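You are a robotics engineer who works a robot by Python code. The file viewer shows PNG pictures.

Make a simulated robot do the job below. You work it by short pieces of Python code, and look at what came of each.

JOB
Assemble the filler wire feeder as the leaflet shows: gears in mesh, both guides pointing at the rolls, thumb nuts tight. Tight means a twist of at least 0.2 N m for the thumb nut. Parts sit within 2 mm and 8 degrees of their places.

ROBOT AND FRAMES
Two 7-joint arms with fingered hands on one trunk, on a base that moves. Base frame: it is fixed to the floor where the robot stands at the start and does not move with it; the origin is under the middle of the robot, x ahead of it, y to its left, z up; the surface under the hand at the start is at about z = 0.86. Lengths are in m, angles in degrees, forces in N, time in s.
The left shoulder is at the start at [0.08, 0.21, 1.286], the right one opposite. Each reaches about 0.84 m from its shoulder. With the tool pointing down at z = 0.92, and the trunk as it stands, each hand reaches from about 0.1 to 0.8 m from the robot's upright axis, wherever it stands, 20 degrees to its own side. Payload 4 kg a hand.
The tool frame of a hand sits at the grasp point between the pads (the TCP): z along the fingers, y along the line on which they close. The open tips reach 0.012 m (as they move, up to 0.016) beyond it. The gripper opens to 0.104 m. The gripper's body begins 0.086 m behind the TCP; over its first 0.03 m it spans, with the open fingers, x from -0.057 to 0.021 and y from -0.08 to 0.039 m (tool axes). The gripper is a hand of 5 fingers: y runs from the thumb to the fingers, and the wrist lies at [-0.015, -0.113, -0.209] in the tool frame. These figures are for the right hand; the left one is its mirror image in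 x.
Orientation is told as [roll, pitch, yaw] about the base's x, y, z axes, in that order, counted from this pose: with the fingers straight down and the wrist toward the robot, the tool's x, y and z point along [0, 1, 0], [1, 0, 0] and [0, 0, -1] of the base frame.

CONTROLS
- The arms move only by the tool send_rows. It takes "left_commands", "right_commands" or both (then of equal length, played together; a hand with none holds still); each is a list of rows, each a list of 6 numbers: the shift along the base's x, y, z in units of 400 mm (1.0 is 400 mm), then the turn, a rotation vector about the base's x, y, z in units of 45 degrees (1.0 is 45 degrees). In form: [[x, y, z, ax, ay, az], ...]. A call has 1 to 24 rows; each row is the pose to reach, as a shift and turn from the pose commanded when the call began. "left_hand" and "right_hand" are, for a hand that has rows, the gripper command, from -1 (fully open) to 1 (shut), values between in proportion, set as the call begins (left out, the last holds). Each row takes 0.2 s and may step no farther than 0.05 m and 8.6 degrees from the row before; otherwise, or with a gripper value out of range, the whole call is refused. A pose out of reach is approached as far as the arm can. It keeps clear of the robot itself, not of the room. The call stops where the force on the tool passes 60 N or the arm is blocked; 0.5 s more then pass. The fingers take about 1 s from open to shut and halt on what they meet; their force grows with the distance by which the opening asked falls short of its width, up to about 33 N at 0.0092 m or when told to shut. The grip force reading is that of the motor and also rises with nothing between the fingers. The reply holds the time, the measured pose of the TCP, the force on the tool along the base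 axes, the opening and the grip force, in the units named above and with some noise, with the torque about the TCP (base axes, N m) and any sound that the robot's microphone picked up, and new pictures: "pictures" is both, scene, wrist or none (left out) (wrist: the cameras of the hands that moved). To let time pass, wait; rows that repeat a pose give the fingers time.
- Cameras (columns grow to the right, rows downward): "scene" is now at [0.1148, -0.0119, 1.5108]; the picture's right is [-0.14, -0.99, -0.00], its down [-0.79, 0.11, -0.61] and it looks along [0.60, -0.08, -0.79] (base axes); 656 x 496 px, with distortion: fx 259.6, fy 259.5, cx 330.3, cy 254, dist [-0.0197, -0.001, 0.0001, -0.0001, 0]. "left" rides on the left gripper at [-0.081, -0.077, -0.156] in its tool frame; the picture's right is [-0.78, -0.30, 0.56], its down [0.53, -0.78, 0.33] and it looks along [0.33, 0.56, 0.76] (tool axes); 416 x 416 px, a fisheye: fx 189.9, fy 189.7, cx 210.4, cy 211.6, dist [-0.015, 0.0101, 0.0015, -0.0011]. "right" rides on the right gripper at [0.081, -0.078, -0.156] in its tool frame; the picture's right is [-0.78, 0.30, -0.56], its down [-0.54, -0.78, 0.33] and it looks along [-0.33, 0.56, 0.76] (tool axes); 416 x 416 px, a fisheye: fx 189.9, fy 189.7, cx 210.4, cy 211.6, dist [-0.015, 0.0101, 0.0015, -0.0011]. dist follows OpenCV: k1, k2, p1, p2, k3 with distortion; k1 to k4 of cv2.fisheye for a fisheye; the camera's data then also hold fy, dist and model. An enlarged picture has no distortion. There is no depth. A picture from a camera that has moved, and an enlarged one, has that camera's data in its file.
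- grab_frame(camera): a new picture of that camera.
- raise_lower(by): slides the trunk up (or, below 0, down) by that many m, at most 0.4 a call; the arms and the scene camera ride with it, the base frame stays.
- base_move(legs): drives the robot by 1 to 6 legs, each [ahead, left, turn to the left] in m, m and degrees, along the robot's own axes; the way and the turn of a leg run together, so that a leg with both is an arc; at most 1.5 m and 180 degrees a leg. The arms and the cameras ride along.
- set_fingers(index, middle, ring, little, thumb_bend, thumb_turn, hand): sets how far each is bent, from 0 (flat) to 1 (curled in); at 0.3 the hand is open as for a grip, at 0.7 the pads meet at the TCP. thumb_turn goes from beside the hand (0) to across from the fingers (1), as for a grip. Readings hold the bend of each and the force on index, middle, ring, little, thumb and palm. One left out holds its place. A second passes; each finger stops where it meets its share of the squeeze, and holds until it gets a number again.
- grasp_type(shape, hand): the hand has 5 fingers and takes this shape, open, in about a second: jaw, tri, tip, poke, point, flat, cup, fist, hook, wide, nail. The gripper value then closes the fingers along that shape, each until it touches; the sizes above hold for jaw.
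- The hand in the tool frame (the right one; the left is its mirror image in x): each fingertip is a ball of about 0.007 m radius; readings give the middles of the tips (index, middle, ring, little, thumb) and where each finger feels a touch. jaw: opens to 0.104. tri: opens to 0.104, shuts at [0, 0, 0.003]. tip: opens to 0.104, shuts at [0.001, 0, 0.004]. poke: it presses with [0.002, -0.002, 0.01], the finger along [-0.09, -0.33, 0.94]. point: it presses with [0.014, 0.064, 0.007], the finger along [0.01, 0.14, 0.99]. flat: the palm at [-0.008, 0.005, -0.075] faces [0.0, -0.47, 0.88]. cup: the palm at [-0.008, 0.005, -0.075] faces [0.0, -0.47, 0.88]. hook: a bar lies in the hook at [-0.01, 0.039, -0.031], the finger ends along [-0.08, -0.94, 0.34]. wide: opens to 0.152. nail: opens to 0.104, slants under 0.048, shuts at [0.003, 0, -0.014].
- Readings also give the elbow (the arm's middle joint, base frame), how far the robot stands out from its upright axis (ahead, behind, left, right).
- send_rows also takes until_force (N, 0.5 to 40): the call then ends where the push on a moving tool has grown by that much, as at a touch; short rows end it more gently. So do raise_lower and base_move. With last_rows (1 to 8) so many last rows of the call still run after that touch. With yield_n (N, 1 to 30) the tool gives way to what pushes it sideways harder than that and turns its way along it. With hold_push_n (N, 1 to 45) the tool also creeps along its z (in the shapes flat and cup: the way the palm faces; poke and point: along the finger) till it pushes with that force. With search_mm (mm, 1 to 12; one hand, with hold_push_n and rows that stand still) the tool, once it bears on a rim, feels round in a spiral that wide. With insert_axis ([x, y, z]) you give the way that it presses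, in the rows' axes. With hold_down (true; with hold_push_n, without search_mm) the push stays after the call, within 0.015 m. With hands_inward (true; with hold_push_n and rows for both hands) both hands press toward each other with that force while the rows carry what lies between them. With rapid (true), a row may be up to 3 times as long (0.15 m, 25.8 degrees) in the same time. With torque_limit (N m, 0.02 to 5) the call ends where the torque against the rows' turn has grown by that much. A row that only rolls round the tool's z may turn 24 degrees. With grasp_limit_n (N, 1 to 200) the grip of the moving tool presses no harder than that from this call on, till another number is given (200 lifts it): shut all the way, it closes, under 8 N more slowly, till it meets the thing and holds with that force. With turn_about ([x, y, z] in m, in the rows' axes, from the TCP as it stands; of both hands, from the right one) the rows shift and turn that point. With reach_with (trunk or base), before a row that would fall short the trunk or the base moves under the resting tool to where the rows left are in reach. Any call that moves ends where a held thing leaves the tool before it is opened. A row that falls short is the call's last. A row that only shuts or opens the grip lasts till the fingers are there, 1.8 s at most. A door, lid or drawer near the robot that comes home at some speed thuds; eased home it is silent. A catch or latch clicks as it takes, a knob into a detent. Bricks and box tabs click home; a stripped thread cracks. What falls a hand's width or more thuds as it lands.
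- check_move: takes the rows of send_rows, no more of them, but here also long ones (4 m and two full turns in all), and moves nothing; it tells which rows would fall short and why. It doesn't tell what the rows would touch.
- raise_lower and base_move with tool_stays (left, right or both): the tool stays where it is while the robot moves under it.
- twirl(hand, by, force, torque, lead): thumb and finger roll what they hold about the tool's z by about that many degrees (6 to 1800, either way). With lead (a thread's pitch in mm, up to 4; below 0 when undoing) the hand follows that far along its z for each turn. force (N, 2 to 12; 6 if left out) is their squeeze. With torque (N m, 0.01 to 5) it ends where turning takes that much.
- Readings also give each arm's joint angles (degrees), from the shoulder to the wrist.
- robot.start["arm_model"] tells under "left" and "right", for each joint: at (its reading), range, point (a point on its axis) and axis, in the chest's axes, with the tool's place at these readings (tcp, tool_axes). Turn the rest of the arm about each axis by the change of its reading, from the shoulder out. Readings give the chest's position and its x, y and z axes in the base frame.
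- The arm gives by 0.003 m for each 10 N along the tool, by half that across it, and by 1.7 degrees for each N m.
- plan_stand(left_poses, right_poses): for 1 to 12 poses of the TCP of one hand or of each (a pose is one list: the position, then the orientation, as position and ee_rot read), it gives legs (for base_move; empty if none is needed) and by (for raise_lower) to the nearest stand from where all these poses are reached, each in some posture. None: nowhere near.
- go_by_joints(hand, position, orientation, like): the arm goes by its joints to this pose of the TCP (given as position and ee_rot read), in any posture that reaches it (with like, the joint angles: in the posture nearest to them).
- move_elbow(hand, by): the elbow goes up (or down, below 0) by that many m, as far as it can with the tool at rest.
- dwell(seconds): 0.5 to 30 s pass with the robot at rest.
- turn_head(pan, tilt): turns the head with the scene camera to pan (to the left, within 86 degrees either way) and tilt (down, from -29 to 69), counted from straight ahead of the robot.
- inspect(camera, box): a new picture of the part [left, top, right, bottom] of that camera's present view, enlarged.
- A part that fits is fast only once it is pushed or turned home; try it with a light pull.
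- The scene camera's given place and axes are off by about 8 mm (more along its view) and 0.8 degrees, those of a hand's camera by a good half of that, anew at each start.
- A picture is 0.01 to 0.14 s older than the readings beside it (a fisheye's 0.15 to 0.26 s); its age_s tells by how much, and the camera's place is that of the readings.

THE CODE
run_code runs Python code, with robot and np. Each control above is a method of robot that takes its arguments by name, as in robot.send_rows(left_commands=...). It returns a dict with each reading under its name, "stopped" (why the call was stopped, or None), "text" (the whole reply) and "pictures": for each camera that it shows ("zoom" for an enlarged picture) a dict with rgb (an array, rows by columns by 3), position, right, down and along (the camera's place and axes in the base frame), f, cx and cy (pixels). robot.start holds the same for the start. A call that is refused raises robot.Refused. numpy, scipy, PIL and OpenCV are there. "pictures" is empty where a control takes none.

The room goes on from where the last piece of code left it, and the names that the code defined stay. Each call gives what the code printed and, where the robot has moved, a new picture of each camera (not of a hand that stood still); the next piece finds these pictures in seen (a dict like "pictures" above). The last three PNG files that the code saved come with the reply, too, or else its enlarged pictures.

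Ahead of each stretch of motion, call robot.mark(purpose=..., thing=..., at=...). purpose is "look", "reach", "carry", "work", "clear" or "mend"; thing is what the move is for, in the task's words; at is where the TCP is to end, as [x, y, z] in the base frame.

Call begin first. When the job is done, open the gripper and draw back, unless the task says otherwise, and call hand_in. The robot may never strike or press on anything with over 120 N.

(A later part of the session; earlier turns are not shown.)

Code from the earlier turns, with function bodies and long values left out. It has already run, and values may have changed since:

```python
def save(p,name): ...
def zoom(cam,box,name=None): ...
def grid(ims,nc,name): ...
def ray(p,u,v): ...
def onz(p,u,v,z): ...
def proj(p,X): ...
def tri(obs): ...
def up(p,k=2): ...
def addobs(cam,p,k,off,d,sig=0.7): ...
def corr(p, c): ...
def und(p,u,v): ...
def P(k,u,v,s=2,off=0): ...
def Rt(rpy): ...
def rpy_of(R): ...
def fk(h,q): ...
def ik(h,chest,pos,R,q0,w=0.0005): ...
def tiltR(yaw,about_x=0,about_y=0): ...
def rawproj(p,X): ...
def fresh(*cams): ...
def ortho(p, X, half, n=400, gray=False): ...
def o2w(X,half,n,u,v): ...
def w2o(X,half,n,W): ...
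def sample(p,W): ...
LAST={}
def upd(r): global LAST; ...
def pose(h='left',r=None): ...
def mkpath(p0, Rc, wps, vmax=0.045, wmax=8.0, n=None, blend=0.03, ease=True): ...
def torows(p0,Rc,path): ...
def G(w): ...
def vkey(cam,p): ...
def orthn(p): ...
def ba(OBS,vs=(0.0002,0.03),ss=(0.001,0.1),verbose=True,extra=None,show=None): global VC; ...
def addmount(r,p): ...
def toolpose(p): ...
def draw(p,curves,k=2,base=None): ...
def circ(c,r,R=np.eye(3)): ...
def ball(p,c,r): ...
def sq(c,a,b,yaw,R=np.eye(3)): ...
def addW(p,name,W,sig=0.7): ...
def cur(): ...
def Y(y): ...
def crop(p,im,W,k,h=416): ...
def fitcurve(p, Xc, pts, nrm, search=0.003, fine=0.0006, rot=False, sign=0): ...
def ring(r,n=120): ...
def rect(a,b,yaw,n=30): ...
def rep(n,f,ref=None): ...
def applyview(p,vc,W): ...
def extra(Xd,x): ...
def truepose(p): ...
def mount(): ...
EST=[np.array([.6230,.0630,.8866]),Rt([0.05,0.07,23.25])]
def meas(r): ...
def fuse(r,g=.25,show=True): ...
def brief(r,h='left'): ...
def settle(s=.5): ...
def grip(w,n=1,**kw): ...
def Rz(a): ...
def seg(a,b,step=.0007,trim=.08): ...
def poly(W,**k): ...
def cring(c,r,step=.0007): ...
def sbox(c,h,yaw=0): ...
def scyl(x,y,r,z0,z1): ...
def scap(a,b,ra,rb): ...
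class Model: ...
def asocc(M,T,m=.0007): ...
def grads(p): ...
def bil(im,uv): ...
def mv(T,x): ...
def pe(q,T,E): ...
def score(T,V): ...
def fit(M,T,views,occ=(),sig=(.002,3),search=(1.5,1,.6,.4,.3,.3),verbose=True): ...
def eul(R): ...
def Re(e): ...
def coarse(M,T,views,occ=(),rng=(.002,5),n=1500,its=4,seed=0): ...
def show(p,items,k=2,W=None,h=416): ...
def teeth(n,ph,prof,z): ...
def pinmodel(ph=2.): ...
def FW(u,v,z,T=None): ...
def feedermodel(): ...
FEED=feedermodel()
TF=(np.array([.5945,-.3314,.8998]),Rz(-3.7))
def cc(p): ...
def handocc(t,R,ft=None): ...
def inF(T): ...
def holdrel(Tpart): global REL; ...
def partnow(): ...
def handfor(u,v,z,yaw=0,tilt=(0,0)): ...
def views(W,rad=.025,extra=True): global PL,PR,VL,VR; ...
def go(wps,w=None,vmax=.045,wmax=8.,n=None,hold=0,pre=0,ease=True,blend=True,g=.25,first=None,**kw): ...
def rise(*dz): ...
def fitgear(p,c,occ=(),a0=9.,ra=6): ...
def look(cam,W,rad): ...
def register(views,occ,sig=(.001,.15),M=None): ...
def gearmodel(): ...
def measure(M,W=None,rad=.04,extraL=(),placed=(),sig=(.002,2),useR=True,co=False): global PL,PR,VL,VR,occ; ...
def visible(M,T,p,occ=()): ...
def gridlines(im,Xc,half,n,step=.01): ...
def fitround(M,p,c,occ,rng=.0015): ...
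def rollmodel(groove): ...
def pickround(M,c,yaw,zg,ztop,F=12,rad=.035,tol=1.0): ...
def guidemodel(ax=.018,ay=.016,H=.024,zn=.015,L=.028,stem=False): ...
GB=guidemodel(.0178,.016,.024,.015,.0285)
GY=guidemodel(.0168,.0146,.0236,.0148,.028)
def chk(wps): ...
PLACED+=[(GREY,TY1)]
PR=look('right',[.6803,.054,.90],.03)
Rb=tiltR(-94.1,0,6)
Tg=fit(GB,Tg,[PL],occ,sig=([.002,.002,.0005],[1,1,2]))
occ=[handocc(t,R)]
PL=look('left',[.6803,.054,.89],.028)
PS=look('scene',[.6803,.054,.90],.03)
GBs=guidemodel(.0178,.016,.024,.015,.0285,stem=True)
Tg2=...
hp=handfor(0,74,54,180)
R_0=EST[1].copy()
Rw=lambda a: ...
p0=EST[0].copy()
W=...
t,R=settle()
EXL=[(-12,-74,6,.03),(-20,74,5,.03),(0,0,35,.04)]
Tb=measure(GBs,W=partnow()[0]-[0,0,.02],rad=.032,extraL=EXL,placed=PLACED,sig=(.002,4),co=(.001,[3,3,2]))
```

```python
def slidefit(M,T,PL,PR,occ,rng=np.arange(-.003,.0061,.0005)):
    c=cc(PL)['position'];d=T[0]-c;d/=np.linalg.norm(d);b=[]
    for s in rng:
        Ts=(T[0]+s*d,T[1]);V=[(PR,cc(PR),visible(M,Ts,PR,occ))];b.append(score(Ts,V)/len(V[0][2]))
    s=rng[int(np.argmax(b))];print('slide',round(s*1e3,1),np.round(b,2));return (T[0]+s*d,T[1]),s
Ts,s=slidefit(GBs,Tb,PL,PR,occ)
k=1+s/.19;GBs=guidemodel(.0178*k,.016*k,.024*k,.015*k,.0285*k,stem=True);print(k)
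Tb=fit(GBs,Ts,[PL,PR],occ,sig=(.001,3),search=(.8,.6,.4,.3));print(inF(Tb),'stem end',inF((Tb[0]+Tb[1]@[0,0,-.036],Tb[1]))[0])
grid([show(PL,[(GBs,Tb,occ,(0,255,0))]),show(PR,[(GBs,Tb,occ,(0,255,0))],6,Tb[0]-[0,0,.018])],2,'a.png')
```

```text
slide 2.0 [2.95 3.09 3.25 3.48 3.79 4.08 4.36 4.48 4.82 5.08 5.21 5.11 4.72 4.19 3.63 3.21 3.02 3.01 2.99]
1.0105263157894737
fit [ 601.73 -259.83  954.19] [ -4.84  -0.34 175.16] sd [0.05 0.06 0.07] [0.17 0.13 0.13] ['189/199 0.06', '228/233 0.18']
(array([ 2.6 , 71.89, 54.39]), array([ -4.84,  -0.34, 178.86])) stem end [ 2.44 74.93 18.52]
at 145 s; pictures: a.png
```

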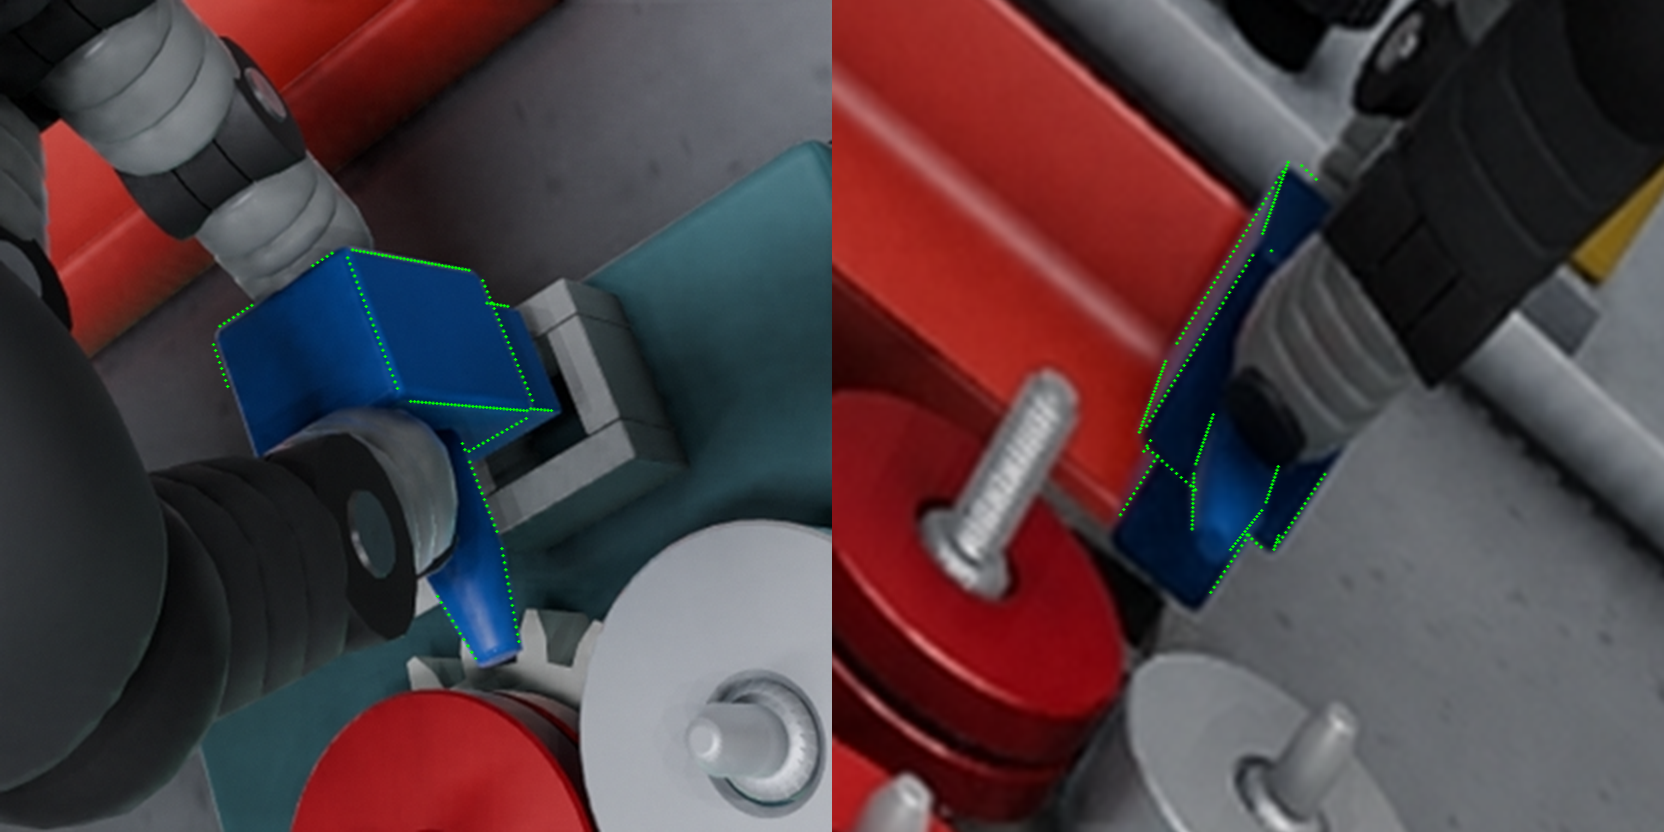

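```python
def addstem(M,H,sl,w=.006):
    M.E=np.vstack([M.E,poly(sq([0,0,-H-sl],2*w,2*w,0))]);M.solids[-1]=sbox([0,0,-H-sl/2],[w-.0002,w-.0002,sl/2-.0002]);return M
import copy
for sl in (.0105,.011,.0115,.012):
    M=addstem(guidemodel(.0178*k,.016*k,.024*k,.015*k,.0285*k,stem=True),.024*k,sl);V=[(p,cc(p),(lambda E:E[E[:,2]<-.024*k-sl+1e-4])(visible(M,Tb,p,occ))) for p in (PL,PR)];print(sl,[round(score(Tb,[v])/max(len(v[2]),1),2) for v in V])
GBs=addstem(guidemodel(.0178*k,.016*k,.024*k,.015*k,.0285*k,stem=True),.024*k,.0115)
holdrel(Tb)
go([handfor(0.2,73.7,50.3,180)],vmax=.0025,wmax=1.5)
t,R=settle()
Tb=measure(GBs,W=partnow()[0]-[0,0,.02],rad=.032,extraL=EXL,placed=PLACED,sig=([.001,.001,.001],2),co=(.0007,[1,1,1]))
Ts,s=slidefit(GBs,Tb,PL,PR,occ,np.arange(-.003,.0031,.0005));Tb=fit(GBs,Ts,[PL,PR],occ,sig=(.001,3),search=(.8,.6,.4,.3));print(inF(Tb),'stem end',inF((Tb[0]+Tb[1]@[0,0,-.0357],Tb[1]))[0])
o2=occ+[asocc(GBs,Tb)]
grid([show(PL,[(GBs,Tb,occ,(0,255,0)),(FEED,TF,o2,(255,0,0))],3,Tb[0]-[0,0,.03]),show(PR,[(GBs,Tb,occ,(0,255,0)),(FEED,TF,o2,(255,0,0))],6,Tb[0]-[0,0,.025])],2,'a.png')
```

```text
0.0105 [np.float64(5.11), np.float64(4.98)]
0.011 [np.float64(5.2), np.float64(5.32)]
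0.0115 [np.float64(4.49), np.float64(5.06)]
0.012 [np.float64(3.5), np.float64(4.59)]
t 146.7 stop None pos [0.5998, -0.2552, 0.9478] rot [5.8, 4.9, 88.0] F [-0.6, 0.1, -0.9] T [-0.01, 0.01, -0.04] w 0.0113 ff [8.7, 0.0, 9.4] q [-58, 58, 52, 55, -73, -109, 97] cz 1.2853
   | left_touch: [[-0.0011, 0.0062, 0.0045], -, -, -, [0.0001, -0.0118, 0.0036]]
   est [ 600.06 -255.55  948.94] [ 5.78  4.82 88.13] cam-est [ 1.2 -1.2 -0.5] read-est [-0.3  0.3 -1.1] rot [-0.1   0.05 -0.12]
   F mean [0.06, 0.25, 0.12] T [-0.01, 0.01, 0.02]
   est [ 600.17 -255.65  948.73] [ 5.79  4.85 88.1 ] cam-est [ 1.  -1.1 -0.3] read-est [-0.5  0.6 -0.9] rot [ 0.    0.04 -0.08]
fit [ 594.61 -331.6   900.78] [-0.15  0.02 -3.72] sd [0.03 0.01 0.04] [0.02 0.08 0.02] ['101/104 0.04', '398/403 0.15', '114/123 0.04', '139/150 0.11']
   left cam fix at part [-0.16  0.08 -0.79]
fit [ 594.69 -334.44  900.69] [ 0.13  0.11 -3.57] sd [0.08 0.36 0.23] [0.06 0.08 0.03] ['346/360 0.19', '502/511 0.15']
fit [ 600.16 -257.98  951.24] [ -0.77  -1.01 176.28] sd [0.26 0.2  0.46] [0.13 0.15 0.13] ['215/234 0.07']
left only (array([ 0.91, 73.64, 51.44]), array([ -0.77,  -1.01, 179.98]))
fit [ 599.21 -257.26  949.59] [ -0.43  -0.13 175.94] sd [0.05 0.05 0.07] [0.11 0.11 0.13] ['206/220 0.07', '242/259 0.23']
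both (array([-0.09, 74.29, 49.79]), array([ -0.43,  -0.13, 179.64])) predicted (array([ 0.4 , 73.54, 49.94]), array([  0.03,  -0.02, 179.95]))
slide 0.0 [3.74 3.95 4.27 4.68 5.06 5.35 5.46 5.28 4.74 4.11 3.58 3.19 2.99]
fit [ 599.19 -257.24  949.56] [ -0.42  -0.11 175.97] sd [0.05 0.05 0.07] [0.11 0.11 0.12] ['205/220 0.07', '242/259 0.22']
(array([-0.11, 74.31, 49.76]), array([ -0.42,  -0.11, 179.67])) stem end [-0.18 74.57 14.06]
at 147 s; pictures: scene, left, a.png
```

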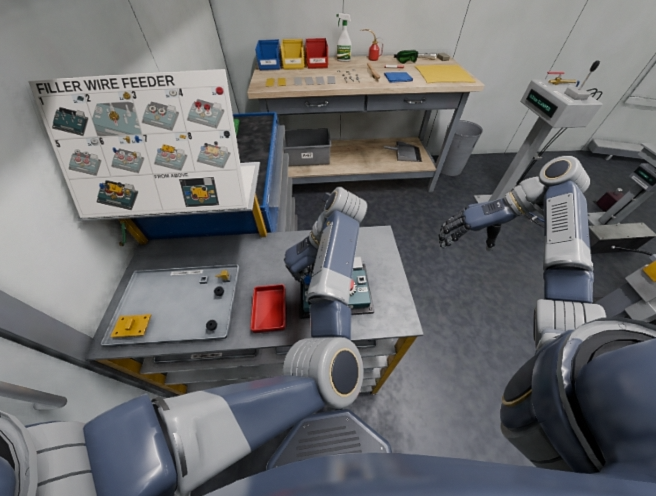

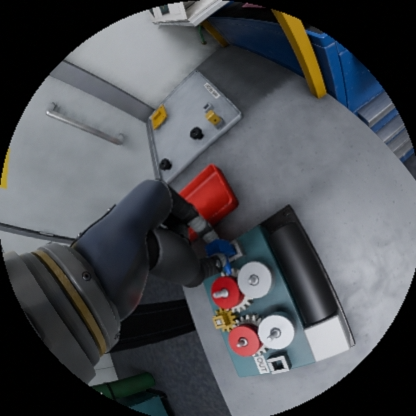

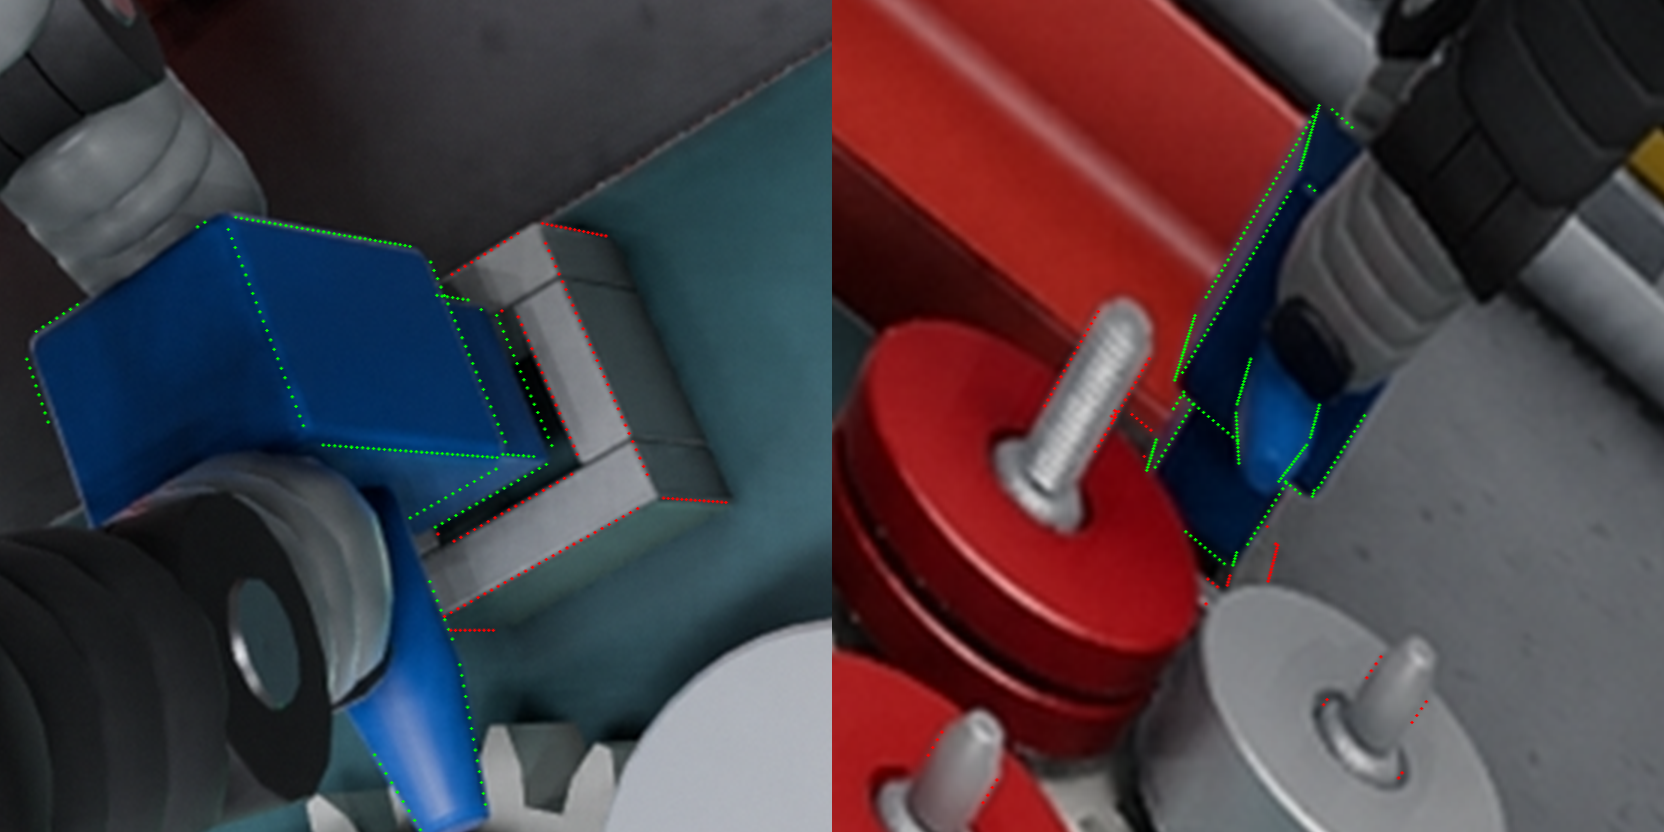

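```python
holdrel(Tb);Tn=inF(Tb)[0]
fr=[handfor(0,74,z,180) for z in (49.2,48,46.5,45)]
go([handfor(0,74,36.3,180)],first=fr,vmax=.003,ease=False,until_force=3)
t,R=settle();print(inF(partnow()))
Tb=measure(GB,W=partnow()[0]-[0,0,.015],rad=.032,extraL=EXL,placed=PLACED,sig=([.001,.001,.001],2),co=(.0007,[2,2,1]))
Ts,s=slidefit(GB,Tb,PL,PR,occ,np.arange(-.003,.0031,.0005));Tb=fit(GB,Ts,[PL,PR],occ,sig=(.001,3),search=(.8,.6,.4,.3));print(inF(Tb))
```

```text
t 148.9 stop None pos [0.5997, -0.2545, 0.9353] rot [5.9, 5.2, 88.6] F [-0.1, -0.7, 1.2] T [0.01, 0.02, 0.0] w 0.0129 ff [9.1, 0.1, 11.1] q [-58, 57, 52, 54, -72, -108, 98] cz 1.2853
   | left_touch: [[-0.0014, 0.0051, 0.0042], -, -, -, [-0.0008, -0.0112, 0.0028]]
   est [ 600.33 -256.04  935.11] [ 5.71  5.27 88.4 ] cam-est [0.4 0.4 0.4] read-est [-0.6  1.5  0.2] rot [0.04 0.21 0.18]
   F mean [-0.55, -0.31, -0.01] T [-0.02, 0.03, 0.04]
   est [ 600.3  -255.79  935.19] [ 5.76  5.26 88.45] cam-est [0.6 0.2 0.4] read-est [-0.3  1.3  0.2] rot [-0.04  0.14  0.13]
(array([-0.02, 74.42, 36.46]), array([   0.01,   -0.09, -179.92]))
fit [ 594.76 -331.56  899.6 ] [-0.13  0.02 -3.81] sd [0.04 0.02 0.06] [0.03 0.09 0.03] ['77/79 0.06', '411/421 0.27', '94/98 0.05', '151/157 0.10']
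   left cam fix at part [-0.43  0.08  0.37]
fit [ 594.79 -334.33  900.62] [ 0.2   0.1  -3.55] sd [0.09 0.37 0.23] [0.09 0.09 0.04] ['392/410 0.18', '479/490 0.15']
fit [ 599.8  -257.63  936.96] [ -0.52  -1.57 176.12] sd [0.21 0.15 0.37] [0.26 0.16 0.18] ['158/163 0.05']
left only (array([ 0.53, 73.96, 37.16]), array([ -0.52,  -1.57, 179.82]))
fit [ 600.11 -257.8   937.53] [ -0.09  -1.52 176.38] sd [0.05 0.06 0.09] [0.25 0.14 0.16] ['162/170 0.06', '142/149 0.16']
both (array([ 0.85, 73.81, 37.73]), array([  -0.09,   -1.52, -179.92])) predicted (array([-0.02, 74.42, 36.46]), array([   0.01,   -0.09, -179.92]))
slide 0.0 [4.12 4.   4.13 4.46 4.81 5.2  5.37 5.19 4.78 4.23 3.73 3.49 3.41]
fit [ 600.11 -257.79  937.53] [ -0.04  -1.52 176.39] sd [0.05 0.06 0.09] [0.26 0.14 0.16] ['162/170 0.06', '142/149 0.18']
(array([ 0.85, 73.82, 37.73]), array([  -0.04,   -1.52, -179.91]))
at 149 s; pictures: scene, left, a.png
```

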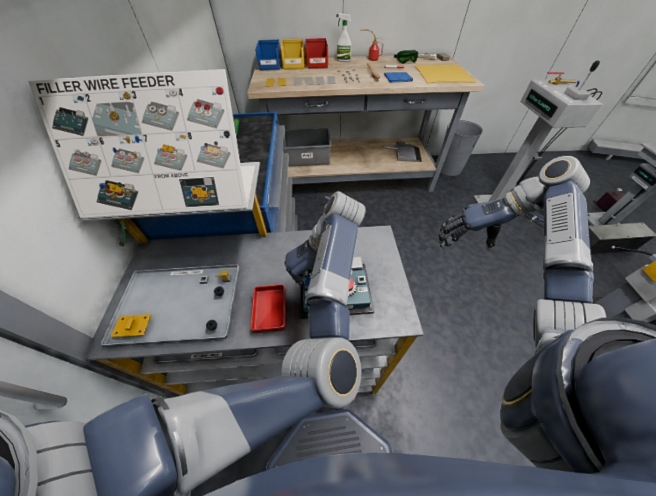

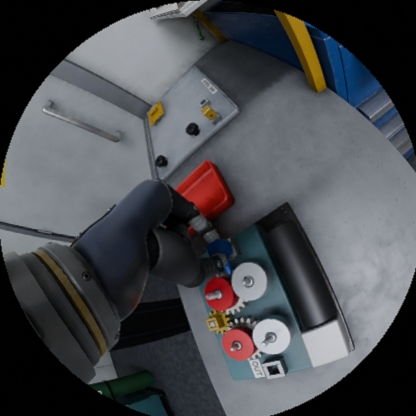

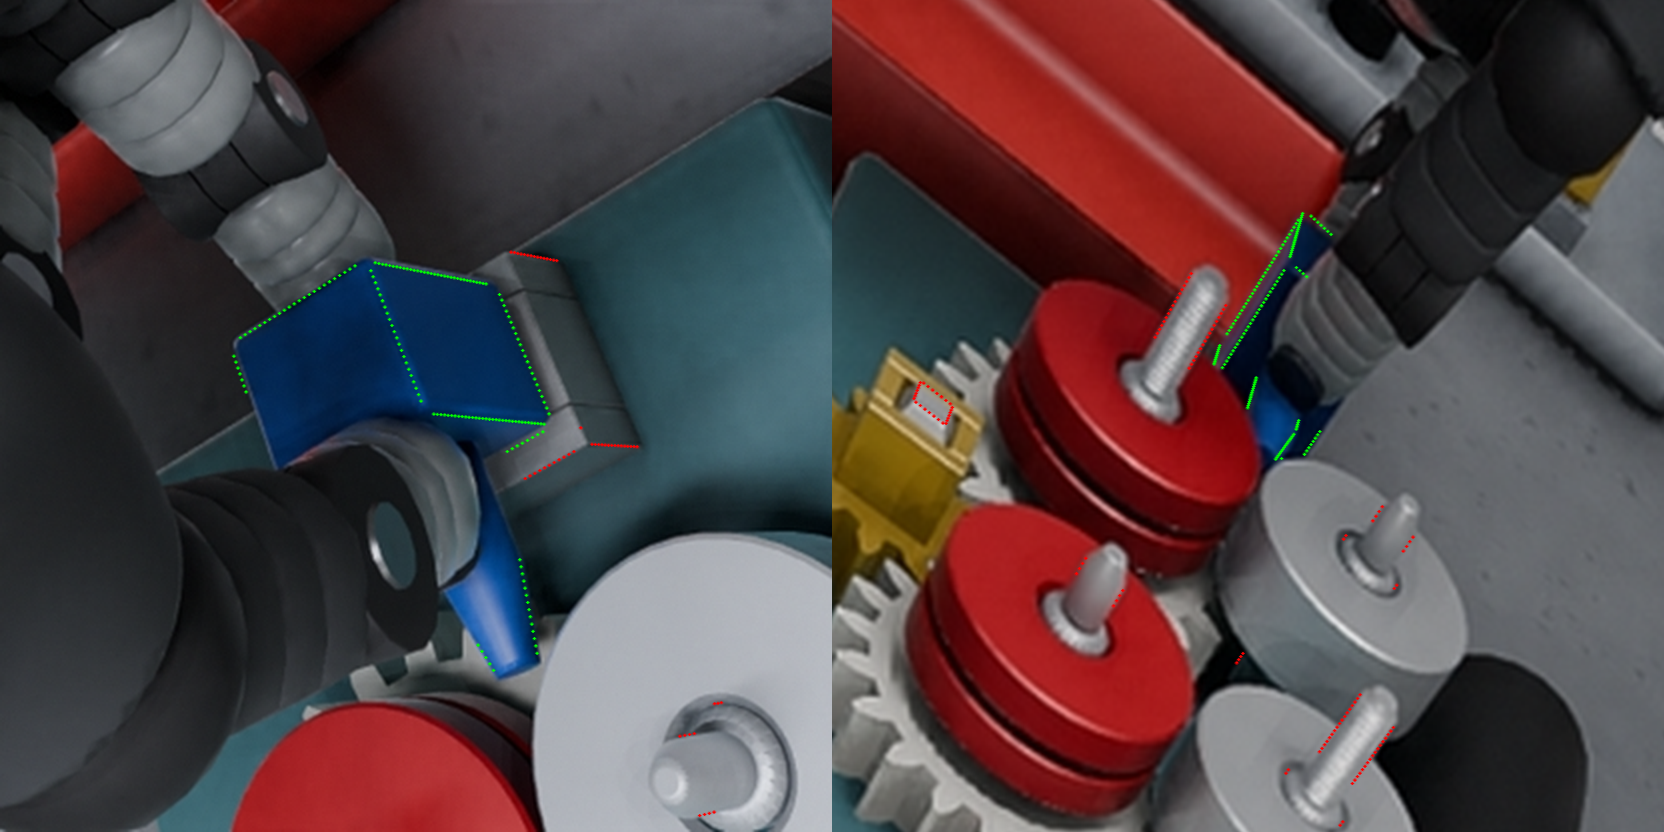

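```python
TB=(FW(0,74,36),TF[1]@Rz(180));PLACED+=[(GB,TB)]
robot.mark(purpose='clear',thing='blue guide',at=list(EST[0]+[0,0,.035]))
go([(EST[0]+[0,0,.035],EST[1])],w=.028,pre=1,first=rise(.002,.008),vmax=.02,ease=False)
yaw=-3.9;Hh=np.array([.6758,-.0173,.918])
W=[(np.array([.605,-.21,.978]),Y(62)),(np.array([.64,-.08,.965]),Y(15)),(Hh+[-.002,-.002,.024],Y(yaw)),(Hh,Y(yaw))]
def chk2(W,**k):
    path=mkpath(EST[0],EST[1],W,**k);print(len(path),robot.check_move(left_commands=torows(EST[0],EST[1],path[:24]))['text'].split('\n')[0])
chk2(W,vmax=.04)
```

```text
t 151.7 stop None pos [0.5992, -0.2546, 0.9708] rot [5.8, 5.3, 88.5] F [-0.5, -0.1, -0.9] T [0.03, 0.01, -0.03] w 0.0289 ff [0.0, 0.1, 0.0] q [-60, 62, 56, 56, -79, -109, 94] cz 1.2855
   est [ 600.33 -255.61  970.27] [ 5.8   5.27 88.49] cam-est [-0.7 -1.3  0.9] read-est [-1.1  1.   0.5] rot [-0.02  0.05  0.07]
14 every row is in reach
at 152 s; pictures: scene, left
```

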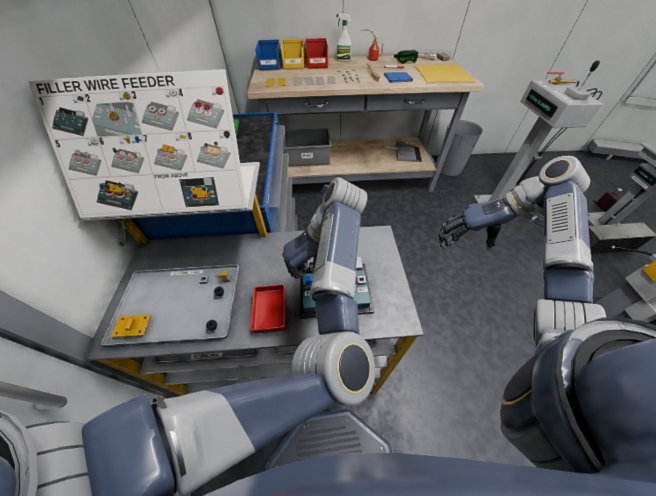

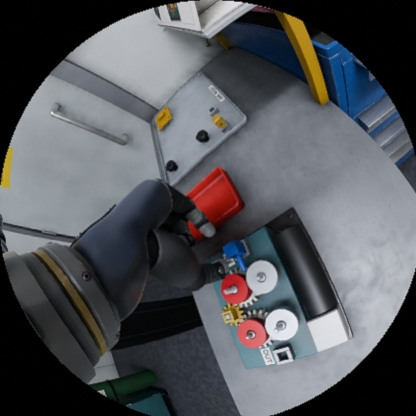

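```python
robot.mark(purpose='reach',thing='yellow guide',at=[.6758,-.0173,.894])
go(W,w=.031,vmax=.04)
t,R=settle();occ=[handocc(t,R)]
PL=look('left',[.6758,-.014,.888],.028);PR=look('right',[.6758,-.014,.888],.03)
T=(np.array([.6758,-.0173,.8996]),Rz(-3.7));Tg=fit(GY,coarse(GY,T,[PL],occ,rng=([.0015,.0015,.0001],[.01,.01,1])),[PL],occ,sig=([.002,.002,.0002],[.3,.3,2]));print('in tool',R.T@(Tg[0]-t)*1e3)
PS=look('scene',FW(0,40,20),.06)
grid([show(PL,[(GY,Tg,occ,(0,255,0))]),crop(PS,up(PS,3),FW(0,40,20),3)],2,'a.png')
```

```text
t 155.0 stop None pos [0.6746, -0.0169, 0.9169] rot [0.2, 0.4, -3.9] F [0.2, -0.7, 0.7] T [0.01, -0.01, 0.01] w 0.0305 ff [0.0, 0.1, 0.0] q [-32, 33, 59, 89, -8, -75, -34] cz 1.2865
   est [675.8 -17.3 918. ] [ 0.   0.  -3.9] cam-est [-1.2  1.3  0.1] read-est [-1.2  0.4 -1.1] rot [0.22 0.36 0.01]
   F mean [0.15, 0.07, 0.33] T [-0.02, -0.02, 0.0]
   est [675.51 -17.09 917.88] [ 0.05  0.09 -3.9 ] cam-est [-0.9  1.1  0.3] read-est [-0.9  0.1 -1. ] rot [0.16 0.15 0.09]
fit [677.58 -18.58 900.  ] [ 0.1  -0.27 -4.35] sd [0.09 0.08 0.19] [0.14 0.16 0.14] ['183/245 0.06']
in tool [-1.50393597  2.44233198 17.78544967]
at 155 s; pictures: scene, left, a.png
```

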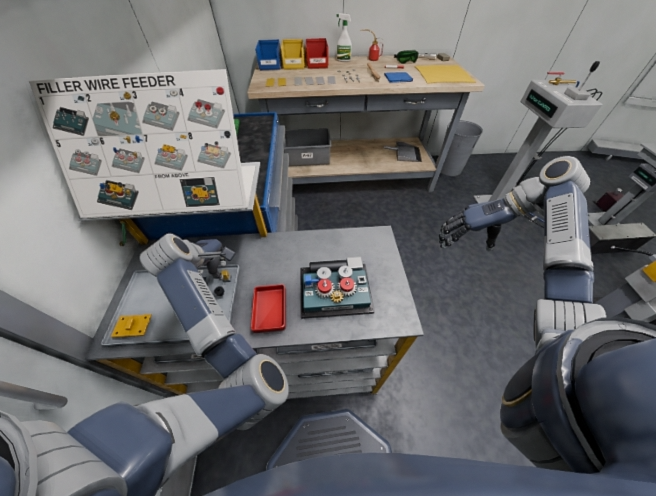

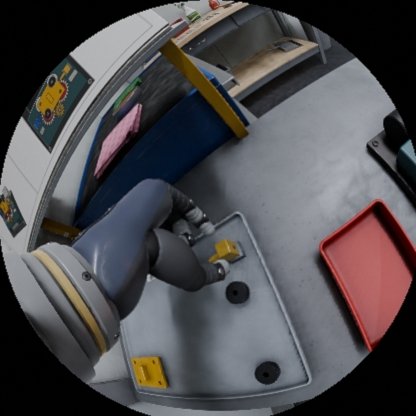

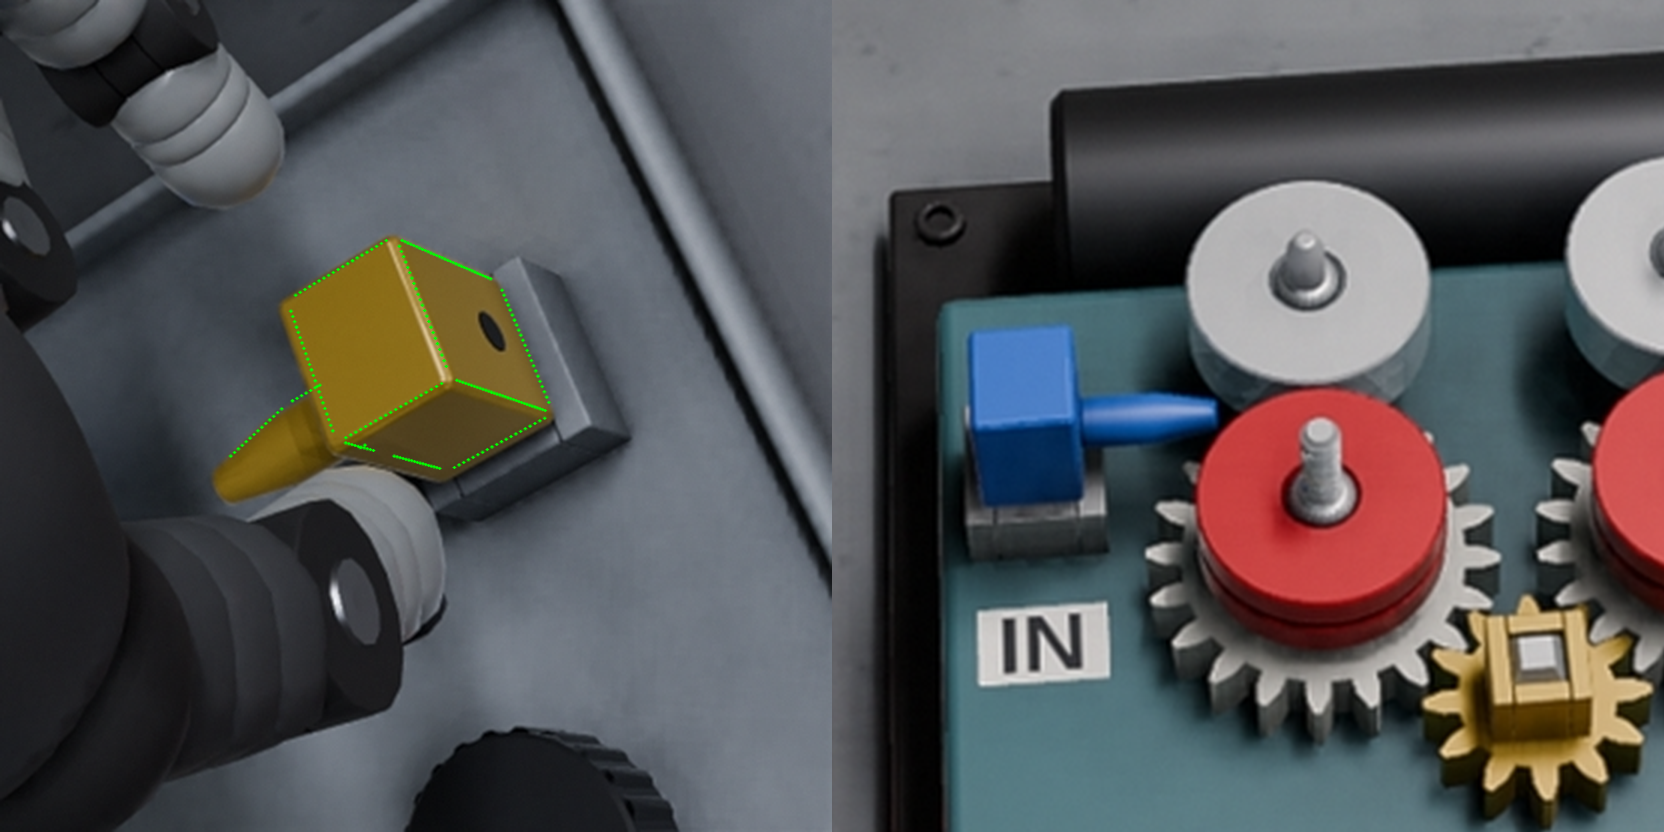

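```python
res=[]
for ax,ay in ((.0168,.0146),(.0168,.016),(.0178,.016),(.0174,.0156),(.018,.0162),(.017,.0152)):
    M=guidemodel(ax,ay,.024,.015,.0285);T=fit(M,coarse(M,Tg,[PL],occ,rng=([.0007,.0007,.00001],[.01,.01,.5]),n=300,its=1),[PL],occ,sig=([.002,.002,.0001],[.3,.3,2]));V=[(PL,cc(PL),visible(M,T,PL,occ))];res.append((score(T,V)/len(V[0][2]),ax,ay,T));print(ax,ay,round(res[-1][0],2))
_,ax,ay,Tg=max(res,key=lambda a:a[0]);GY=guidemodel(ax,ay,.024,.015,.0285);GYs=addstem(guidemodel(ax,ay,.024,.015,.0285,stem=True),.024,.011)
save(show(PL,[(GY,Tg,occ,(0,255,0))],3,Tg[0]-[0,-.003,.012]),'a.png')
yaw=eul(Tg[1])[2];c=Tg[0]+[-.0004,.0003,0]
go([(np.r_[c[:2],.912],Y(yaw)),(np.r_[c[:2],.894],Y(yaw))],vmax=.0048,until_force=2.5)
t,R=settle();occ=[handocc(t,R)]
PL=look('left',[.6758,-.014,.888],.028);Tg=fit(GY,coarse(GY,Tg,[PL],occ,rng=([.001,.001,.00001],[.01,.01,.5]),n=300,its=1),[PL],occ,sig=([.002,.002,.0001],[.3,.3,2]));print('in tool',R.T@(Tg[0]-t)*1e3)
save(show(PL,[(GY,Tg,occ,(0,255,0))],1),'b.png')
```

```text
fit [677.58 -18.57 900.02] [ 0.32 -0.4  -4.17] sd [0.06 0.05 0.1 ] [0.13 0.15 0.13] ['182/248 0.06']
0.0168 0.0146 3.08
fit [677.58 -17.91 900.  ] [ 0.35 -0.28 -4.01] sd [0.06 0.05 0.1 ] [0.13 0.16 0.14] ['195/229 0.08']
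0.0168 0.016 3.65
fit [677.27 -17.67 899.99] [ 0.02 -0.41 -5.08] sd [0.06 0.06 0.1 ] [0.14 0.15 0.16] ['208/226 0.08']
0.0178 0.016 3.9
fit [677.08 -17.88 900.02] [-0.04 -0.44 -5.53] sd [0.06 0.06 0.1 ] [0.15 0.16 0.16] ['201/226 0.12']
0.0174 0.0156 3.77
fit [677.28 -17.56 899.96] [ 0.06 -0.29 -4.89] sd [0.06 0.06 0.1 ] [0.14 0.16 0.12] ['193/226 0.07']
0.018 0.0162 3.75
fit [677.72 -17.94 900.02] [-0.37 -0.57 -3.84] sd [0.05 0.05 0.1 ] [0.13 0.15 0.12] ['196/236 0.05']
0.017 0.0152 3.52
t 157.2 stop None pos [0.6767, -0.0164, 0.8956] rot [0.1, 0.0, -5.2] F [-0.9, 0.0, 0.1] T [-0.02, 0.02, 0.0] w 0.0305 ff [0.0, 0.1, 0.1] q [-32, 32, 60, 86, -6, -71, -37] cz 1.2868
   est [676.87 -17.37 894.  ] [ 0.    0.   -5.08] cam-est [-1.7  2.   1.1] read-est [-0.2  1.   1.6] rot [ 0.16  0.   -0.08]
   F mean [0.3, 0.06, 0.42] T [0.0, -0.02, 0.04]
   est [676.65 -17.   894.33] [ 0.04  0.   -5.1 ] cam-est [-1.5  1.6  0.7] read-est [-0.   0.5  1.4] rot [ 0.18  0.   -0.07]
fit [676.31 -17.6  899.92] [ 0.43 -0.71 -5.43] sd [0.06 0.06 0.1 ] [0.14 0.16 0.15] ['218/235 0.08']
in tool [-0.86330098 -0.05761591 -5.32321792]
at 158 s; pictures: scene, left, a.png, b.png
```

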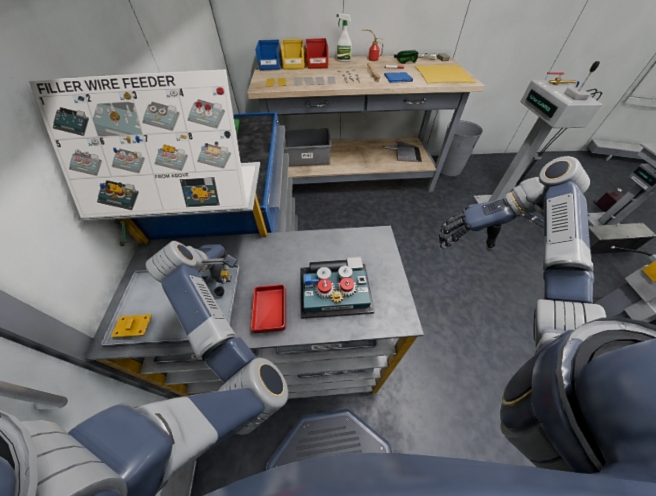

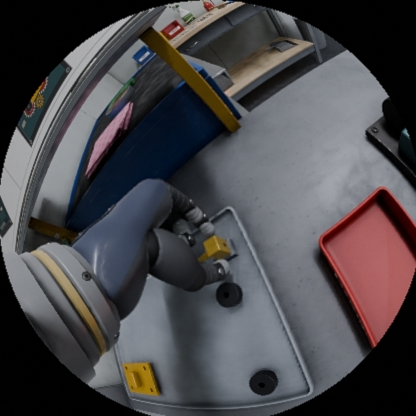

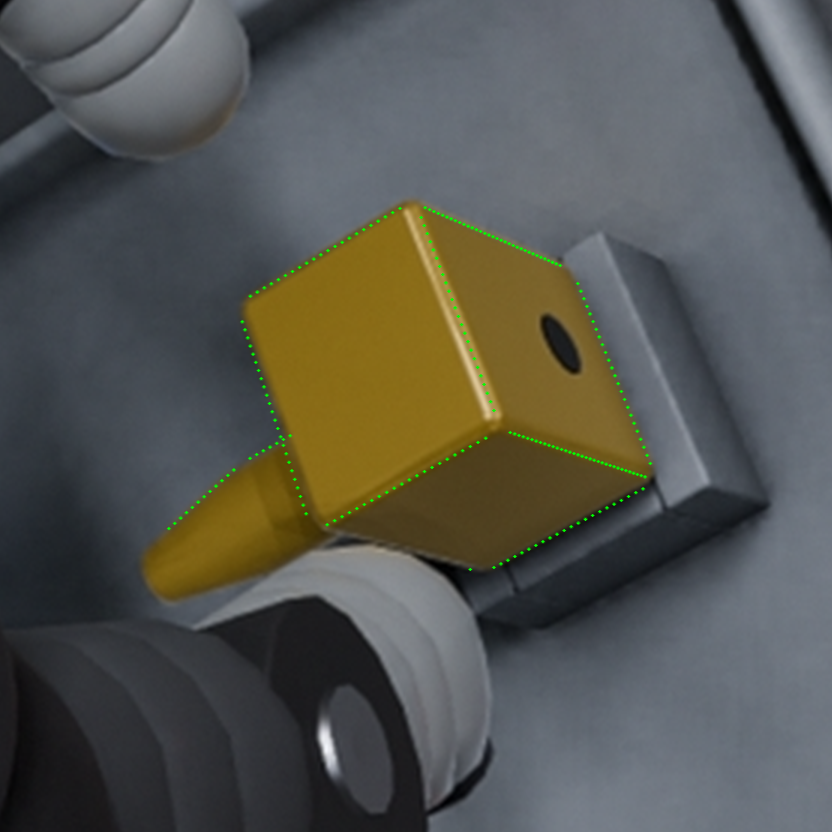

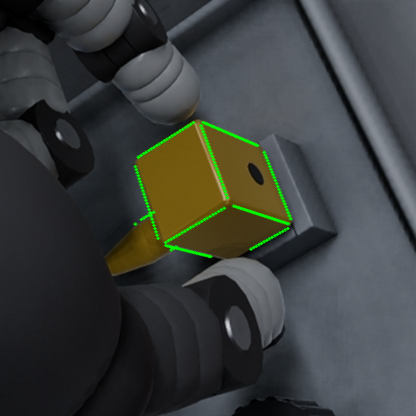

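```python
GY=guidemodel(.0173,.0154,.0236,.0148,.028);GYs=addstem(guidemodel(.0173,.0154,.0236,.0148,.028,stem=True),.0236,.011)
grip(0,n=5,grasp_limit_n=12)
t,R=EST;occ=[handocc(t,R)];PL=look('left',[.6758,-.014,.888],.028)
Tg2=fit(GY,coarse(GY,(np.r_[Tg[0][:2],.8996],Tg[1]),[PL],occ,rng=([.0007,.0007,.00001],1.5)),[PL],occ,sig=([.002,.002,.0001],[3,3,3]));it=R.T@(Tg2[0]-t)*1e3;print('in tool',it)
save(show(PL,[(GY,Tg2,occ,(0,255,0))],1),'p.png')
assert LAST['left_grip_width']>.009 and abs(it[0])<3
holdrel((Tg2[0],Rz(eul(Tg2[1])[2])))
hp=handfor(0,-74,53,0);print(hp[0],rpy_of(hp[1]));p0=EST[0].copy()
W=[(p0+[-.001,0,.035],EST[1]),(np.array([.645,-.07,.965]),hp[1]),(np.array([.612,-.22,1.0]),hp[1]),(hp[0]+[.002,.02,.05],hp[1]),(hp[0]+[0,0,.03],hp[1]),hp]
robot.mark(purpose='carry',thing='yellow guide',at=list(handfor(0,-74,36,0)[0]))
go(W,vmax=.036,first=rise(.003,.01))
t,R=settle()
EXL=[(-12,-74,6,.03),(0,-30,35,.04)]
Tb=measure(GYs,W=partnow()[0]-[0,0,.02],rad=.032,extraL=EXL,placed=PLACED,sig=(.002,4),co=(.001,[3,3,2]))
Ts,s=slidefit(GYs,Tb,PL,PR,occ,np.arange(-.003,.0031,.0005));Tb=fit(GYs,Ts,[PL,PR],occ,sig=(.001,3),search=(.8,.6,.4,.3));print(inF(Tb),'stem end',inF((Tb[0]+Tb[1]@[0,0,-.0352],Tb[1]))[0])
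o2=occ+[asocc(GYs,Tb)]
grid([show(PL,[(GYs,Tb,occ,(0,255,0)),(FEED,TF,o2,(255,0,0))],3,Tb[0]-[0,0,.022]),show(PR,[(GYs,Tb,occ,(0,255,0)),(FEED,TF,o2,(255,0,0))],4,Tb[0]-[0,0,.025])],2,'a.png')
```

```text
t 159.8 stop None pos [0.6766, -0.0166, 0.8957] rot [0.1, 0.0, -5.2] F [0.7, -0.7, -0.3] T [-0.01, -0.01, 0.0] w 0.0129 ff [11.6, 0.0, 11.6] q [-32, 32, 60, 86, -6, -71, -37] cz 1.2868
   | left_mean force: [-0.05, 0.08, 0.28]
   | left_touch: [[-0.0002, 0.0096, 0.0042], -, -, -, [0.0001, -0.0096, 0.0027]]
   est [676.45 -16.74 894.6 ] [ 0.08  0.01 -5.12] cam-est [-1.3  1.3  0.5] read-est [0.2 0.1 1.1] rot [ 0.08  0.   -0.05]
   tips [-0.0004, 0.0135, 0.0039] [0.0, -0.0138, 0.0031]
fit [677.9  -16.77 899.63] [-3.02  2.95 -8.83] sd [0.08 0.06 0.1 ] [0.2  0.25 0.23] ['149/158 0.07']
in tool [-0.05048393  1.61145153 -4.83522775]
[ 0.58811221 -0.40518647  0.94796519] [0.10436249 0.01118557 0.00002919]
t 163.6 stop None pos [0.5894, -0.4056, 0.9473] rot [-0.1, -0.2, -0.3] F [-0.5, 0.2, -0.6] T [-0.01, 0.0, 0.01] w 0.0128 ff [11.3, 0.0, 11.2] q [-76, 43, 43, 74, -49, -74, 33] cz 1.287
   | left_touch: [[-0.0003, 0.0094, 0.0036], -, -, -, [0.0005, -0.0094, 0.0028]]
   est [ 588.11 -405.19  947.97] [0.1  0.01 0.  ] cam-est [ 1.7  0.8 -1. ] read-est [ 1.3 -0.4 -0.7] rot [-0.18 -0.17 -0.25]
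   F mean [0.32, -0.17, -0.87] T [-0.01, 0.01, -0.03]
   est [ 588.48 -405.14  947.76] [ 0.06 -0.03 -0.06] cam-est [ 1.4  0.9 -0.5] read-est [ 0.9 -0.4 -0.3] rot [-0.13 -0.13 -0.2 ]
fit [ 594.6  -332.37  901.69] [ 0.1   0.14 -3.75] sd [0.08 0.08 0.16] [0.08 0.11 0.05] ['208/229 0.09', '192/229 0.07', '5/5 0.05']
   left cam fix at part [-0.14  1.06 -1.75]
fit [ 595.15 -334.03  900.3 ] [ 0.1   0.04 -3.61] sd [0.1  0.38 0.24] [0.09 0.09 0.04] ['335/360 0.19', '340/360 0.16']
fit [ 586.92 -407.82  955.7 ] [ 0.99 -0.32 -1.61] sd [0.27 0.24 0.46] [0.15 0.21 0.22] ['174/206 0.08']
left only (array([ -2.63, -76.75,  55.9 ]), array([ 0.99, -0.32,  2.09]))
fit [ 587.35 -407.47  955.29] [ 0.64  0.01 -1.86] sd [0.09 0.09 0.15] [0.13 0.15 0.2 ] ['183/206 0.08', '104/245 0.16']
both (array([ -2.23, -76.37,  55.49]), array([0.64, 0.01, 1.84])) predicted (array([  0.64, -73.83,  52.7 ]), array([-0.07, -0.08, -0.11]))
slide 3.0 [2.18 2.2  2.25 2.29 2.34 2.41 2.51 2.67 2.89 3.14 3.38 3.63 3.82]
fit [ 589.32 -405.47  951.65] [-0.45  1.09 -1.73] sd [0.06 0.06 0.08] [0.13 0.13 0.22] ['171/194 0.08', '227/241 0.13']
(array([ -0.39, -74.24,  51.85]), array([-0.45,  1.09,  1.97])) stem end [ -1.05 -74.54  16.65]
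at 164 s; pictures: scene, left, p.png, a.png
```

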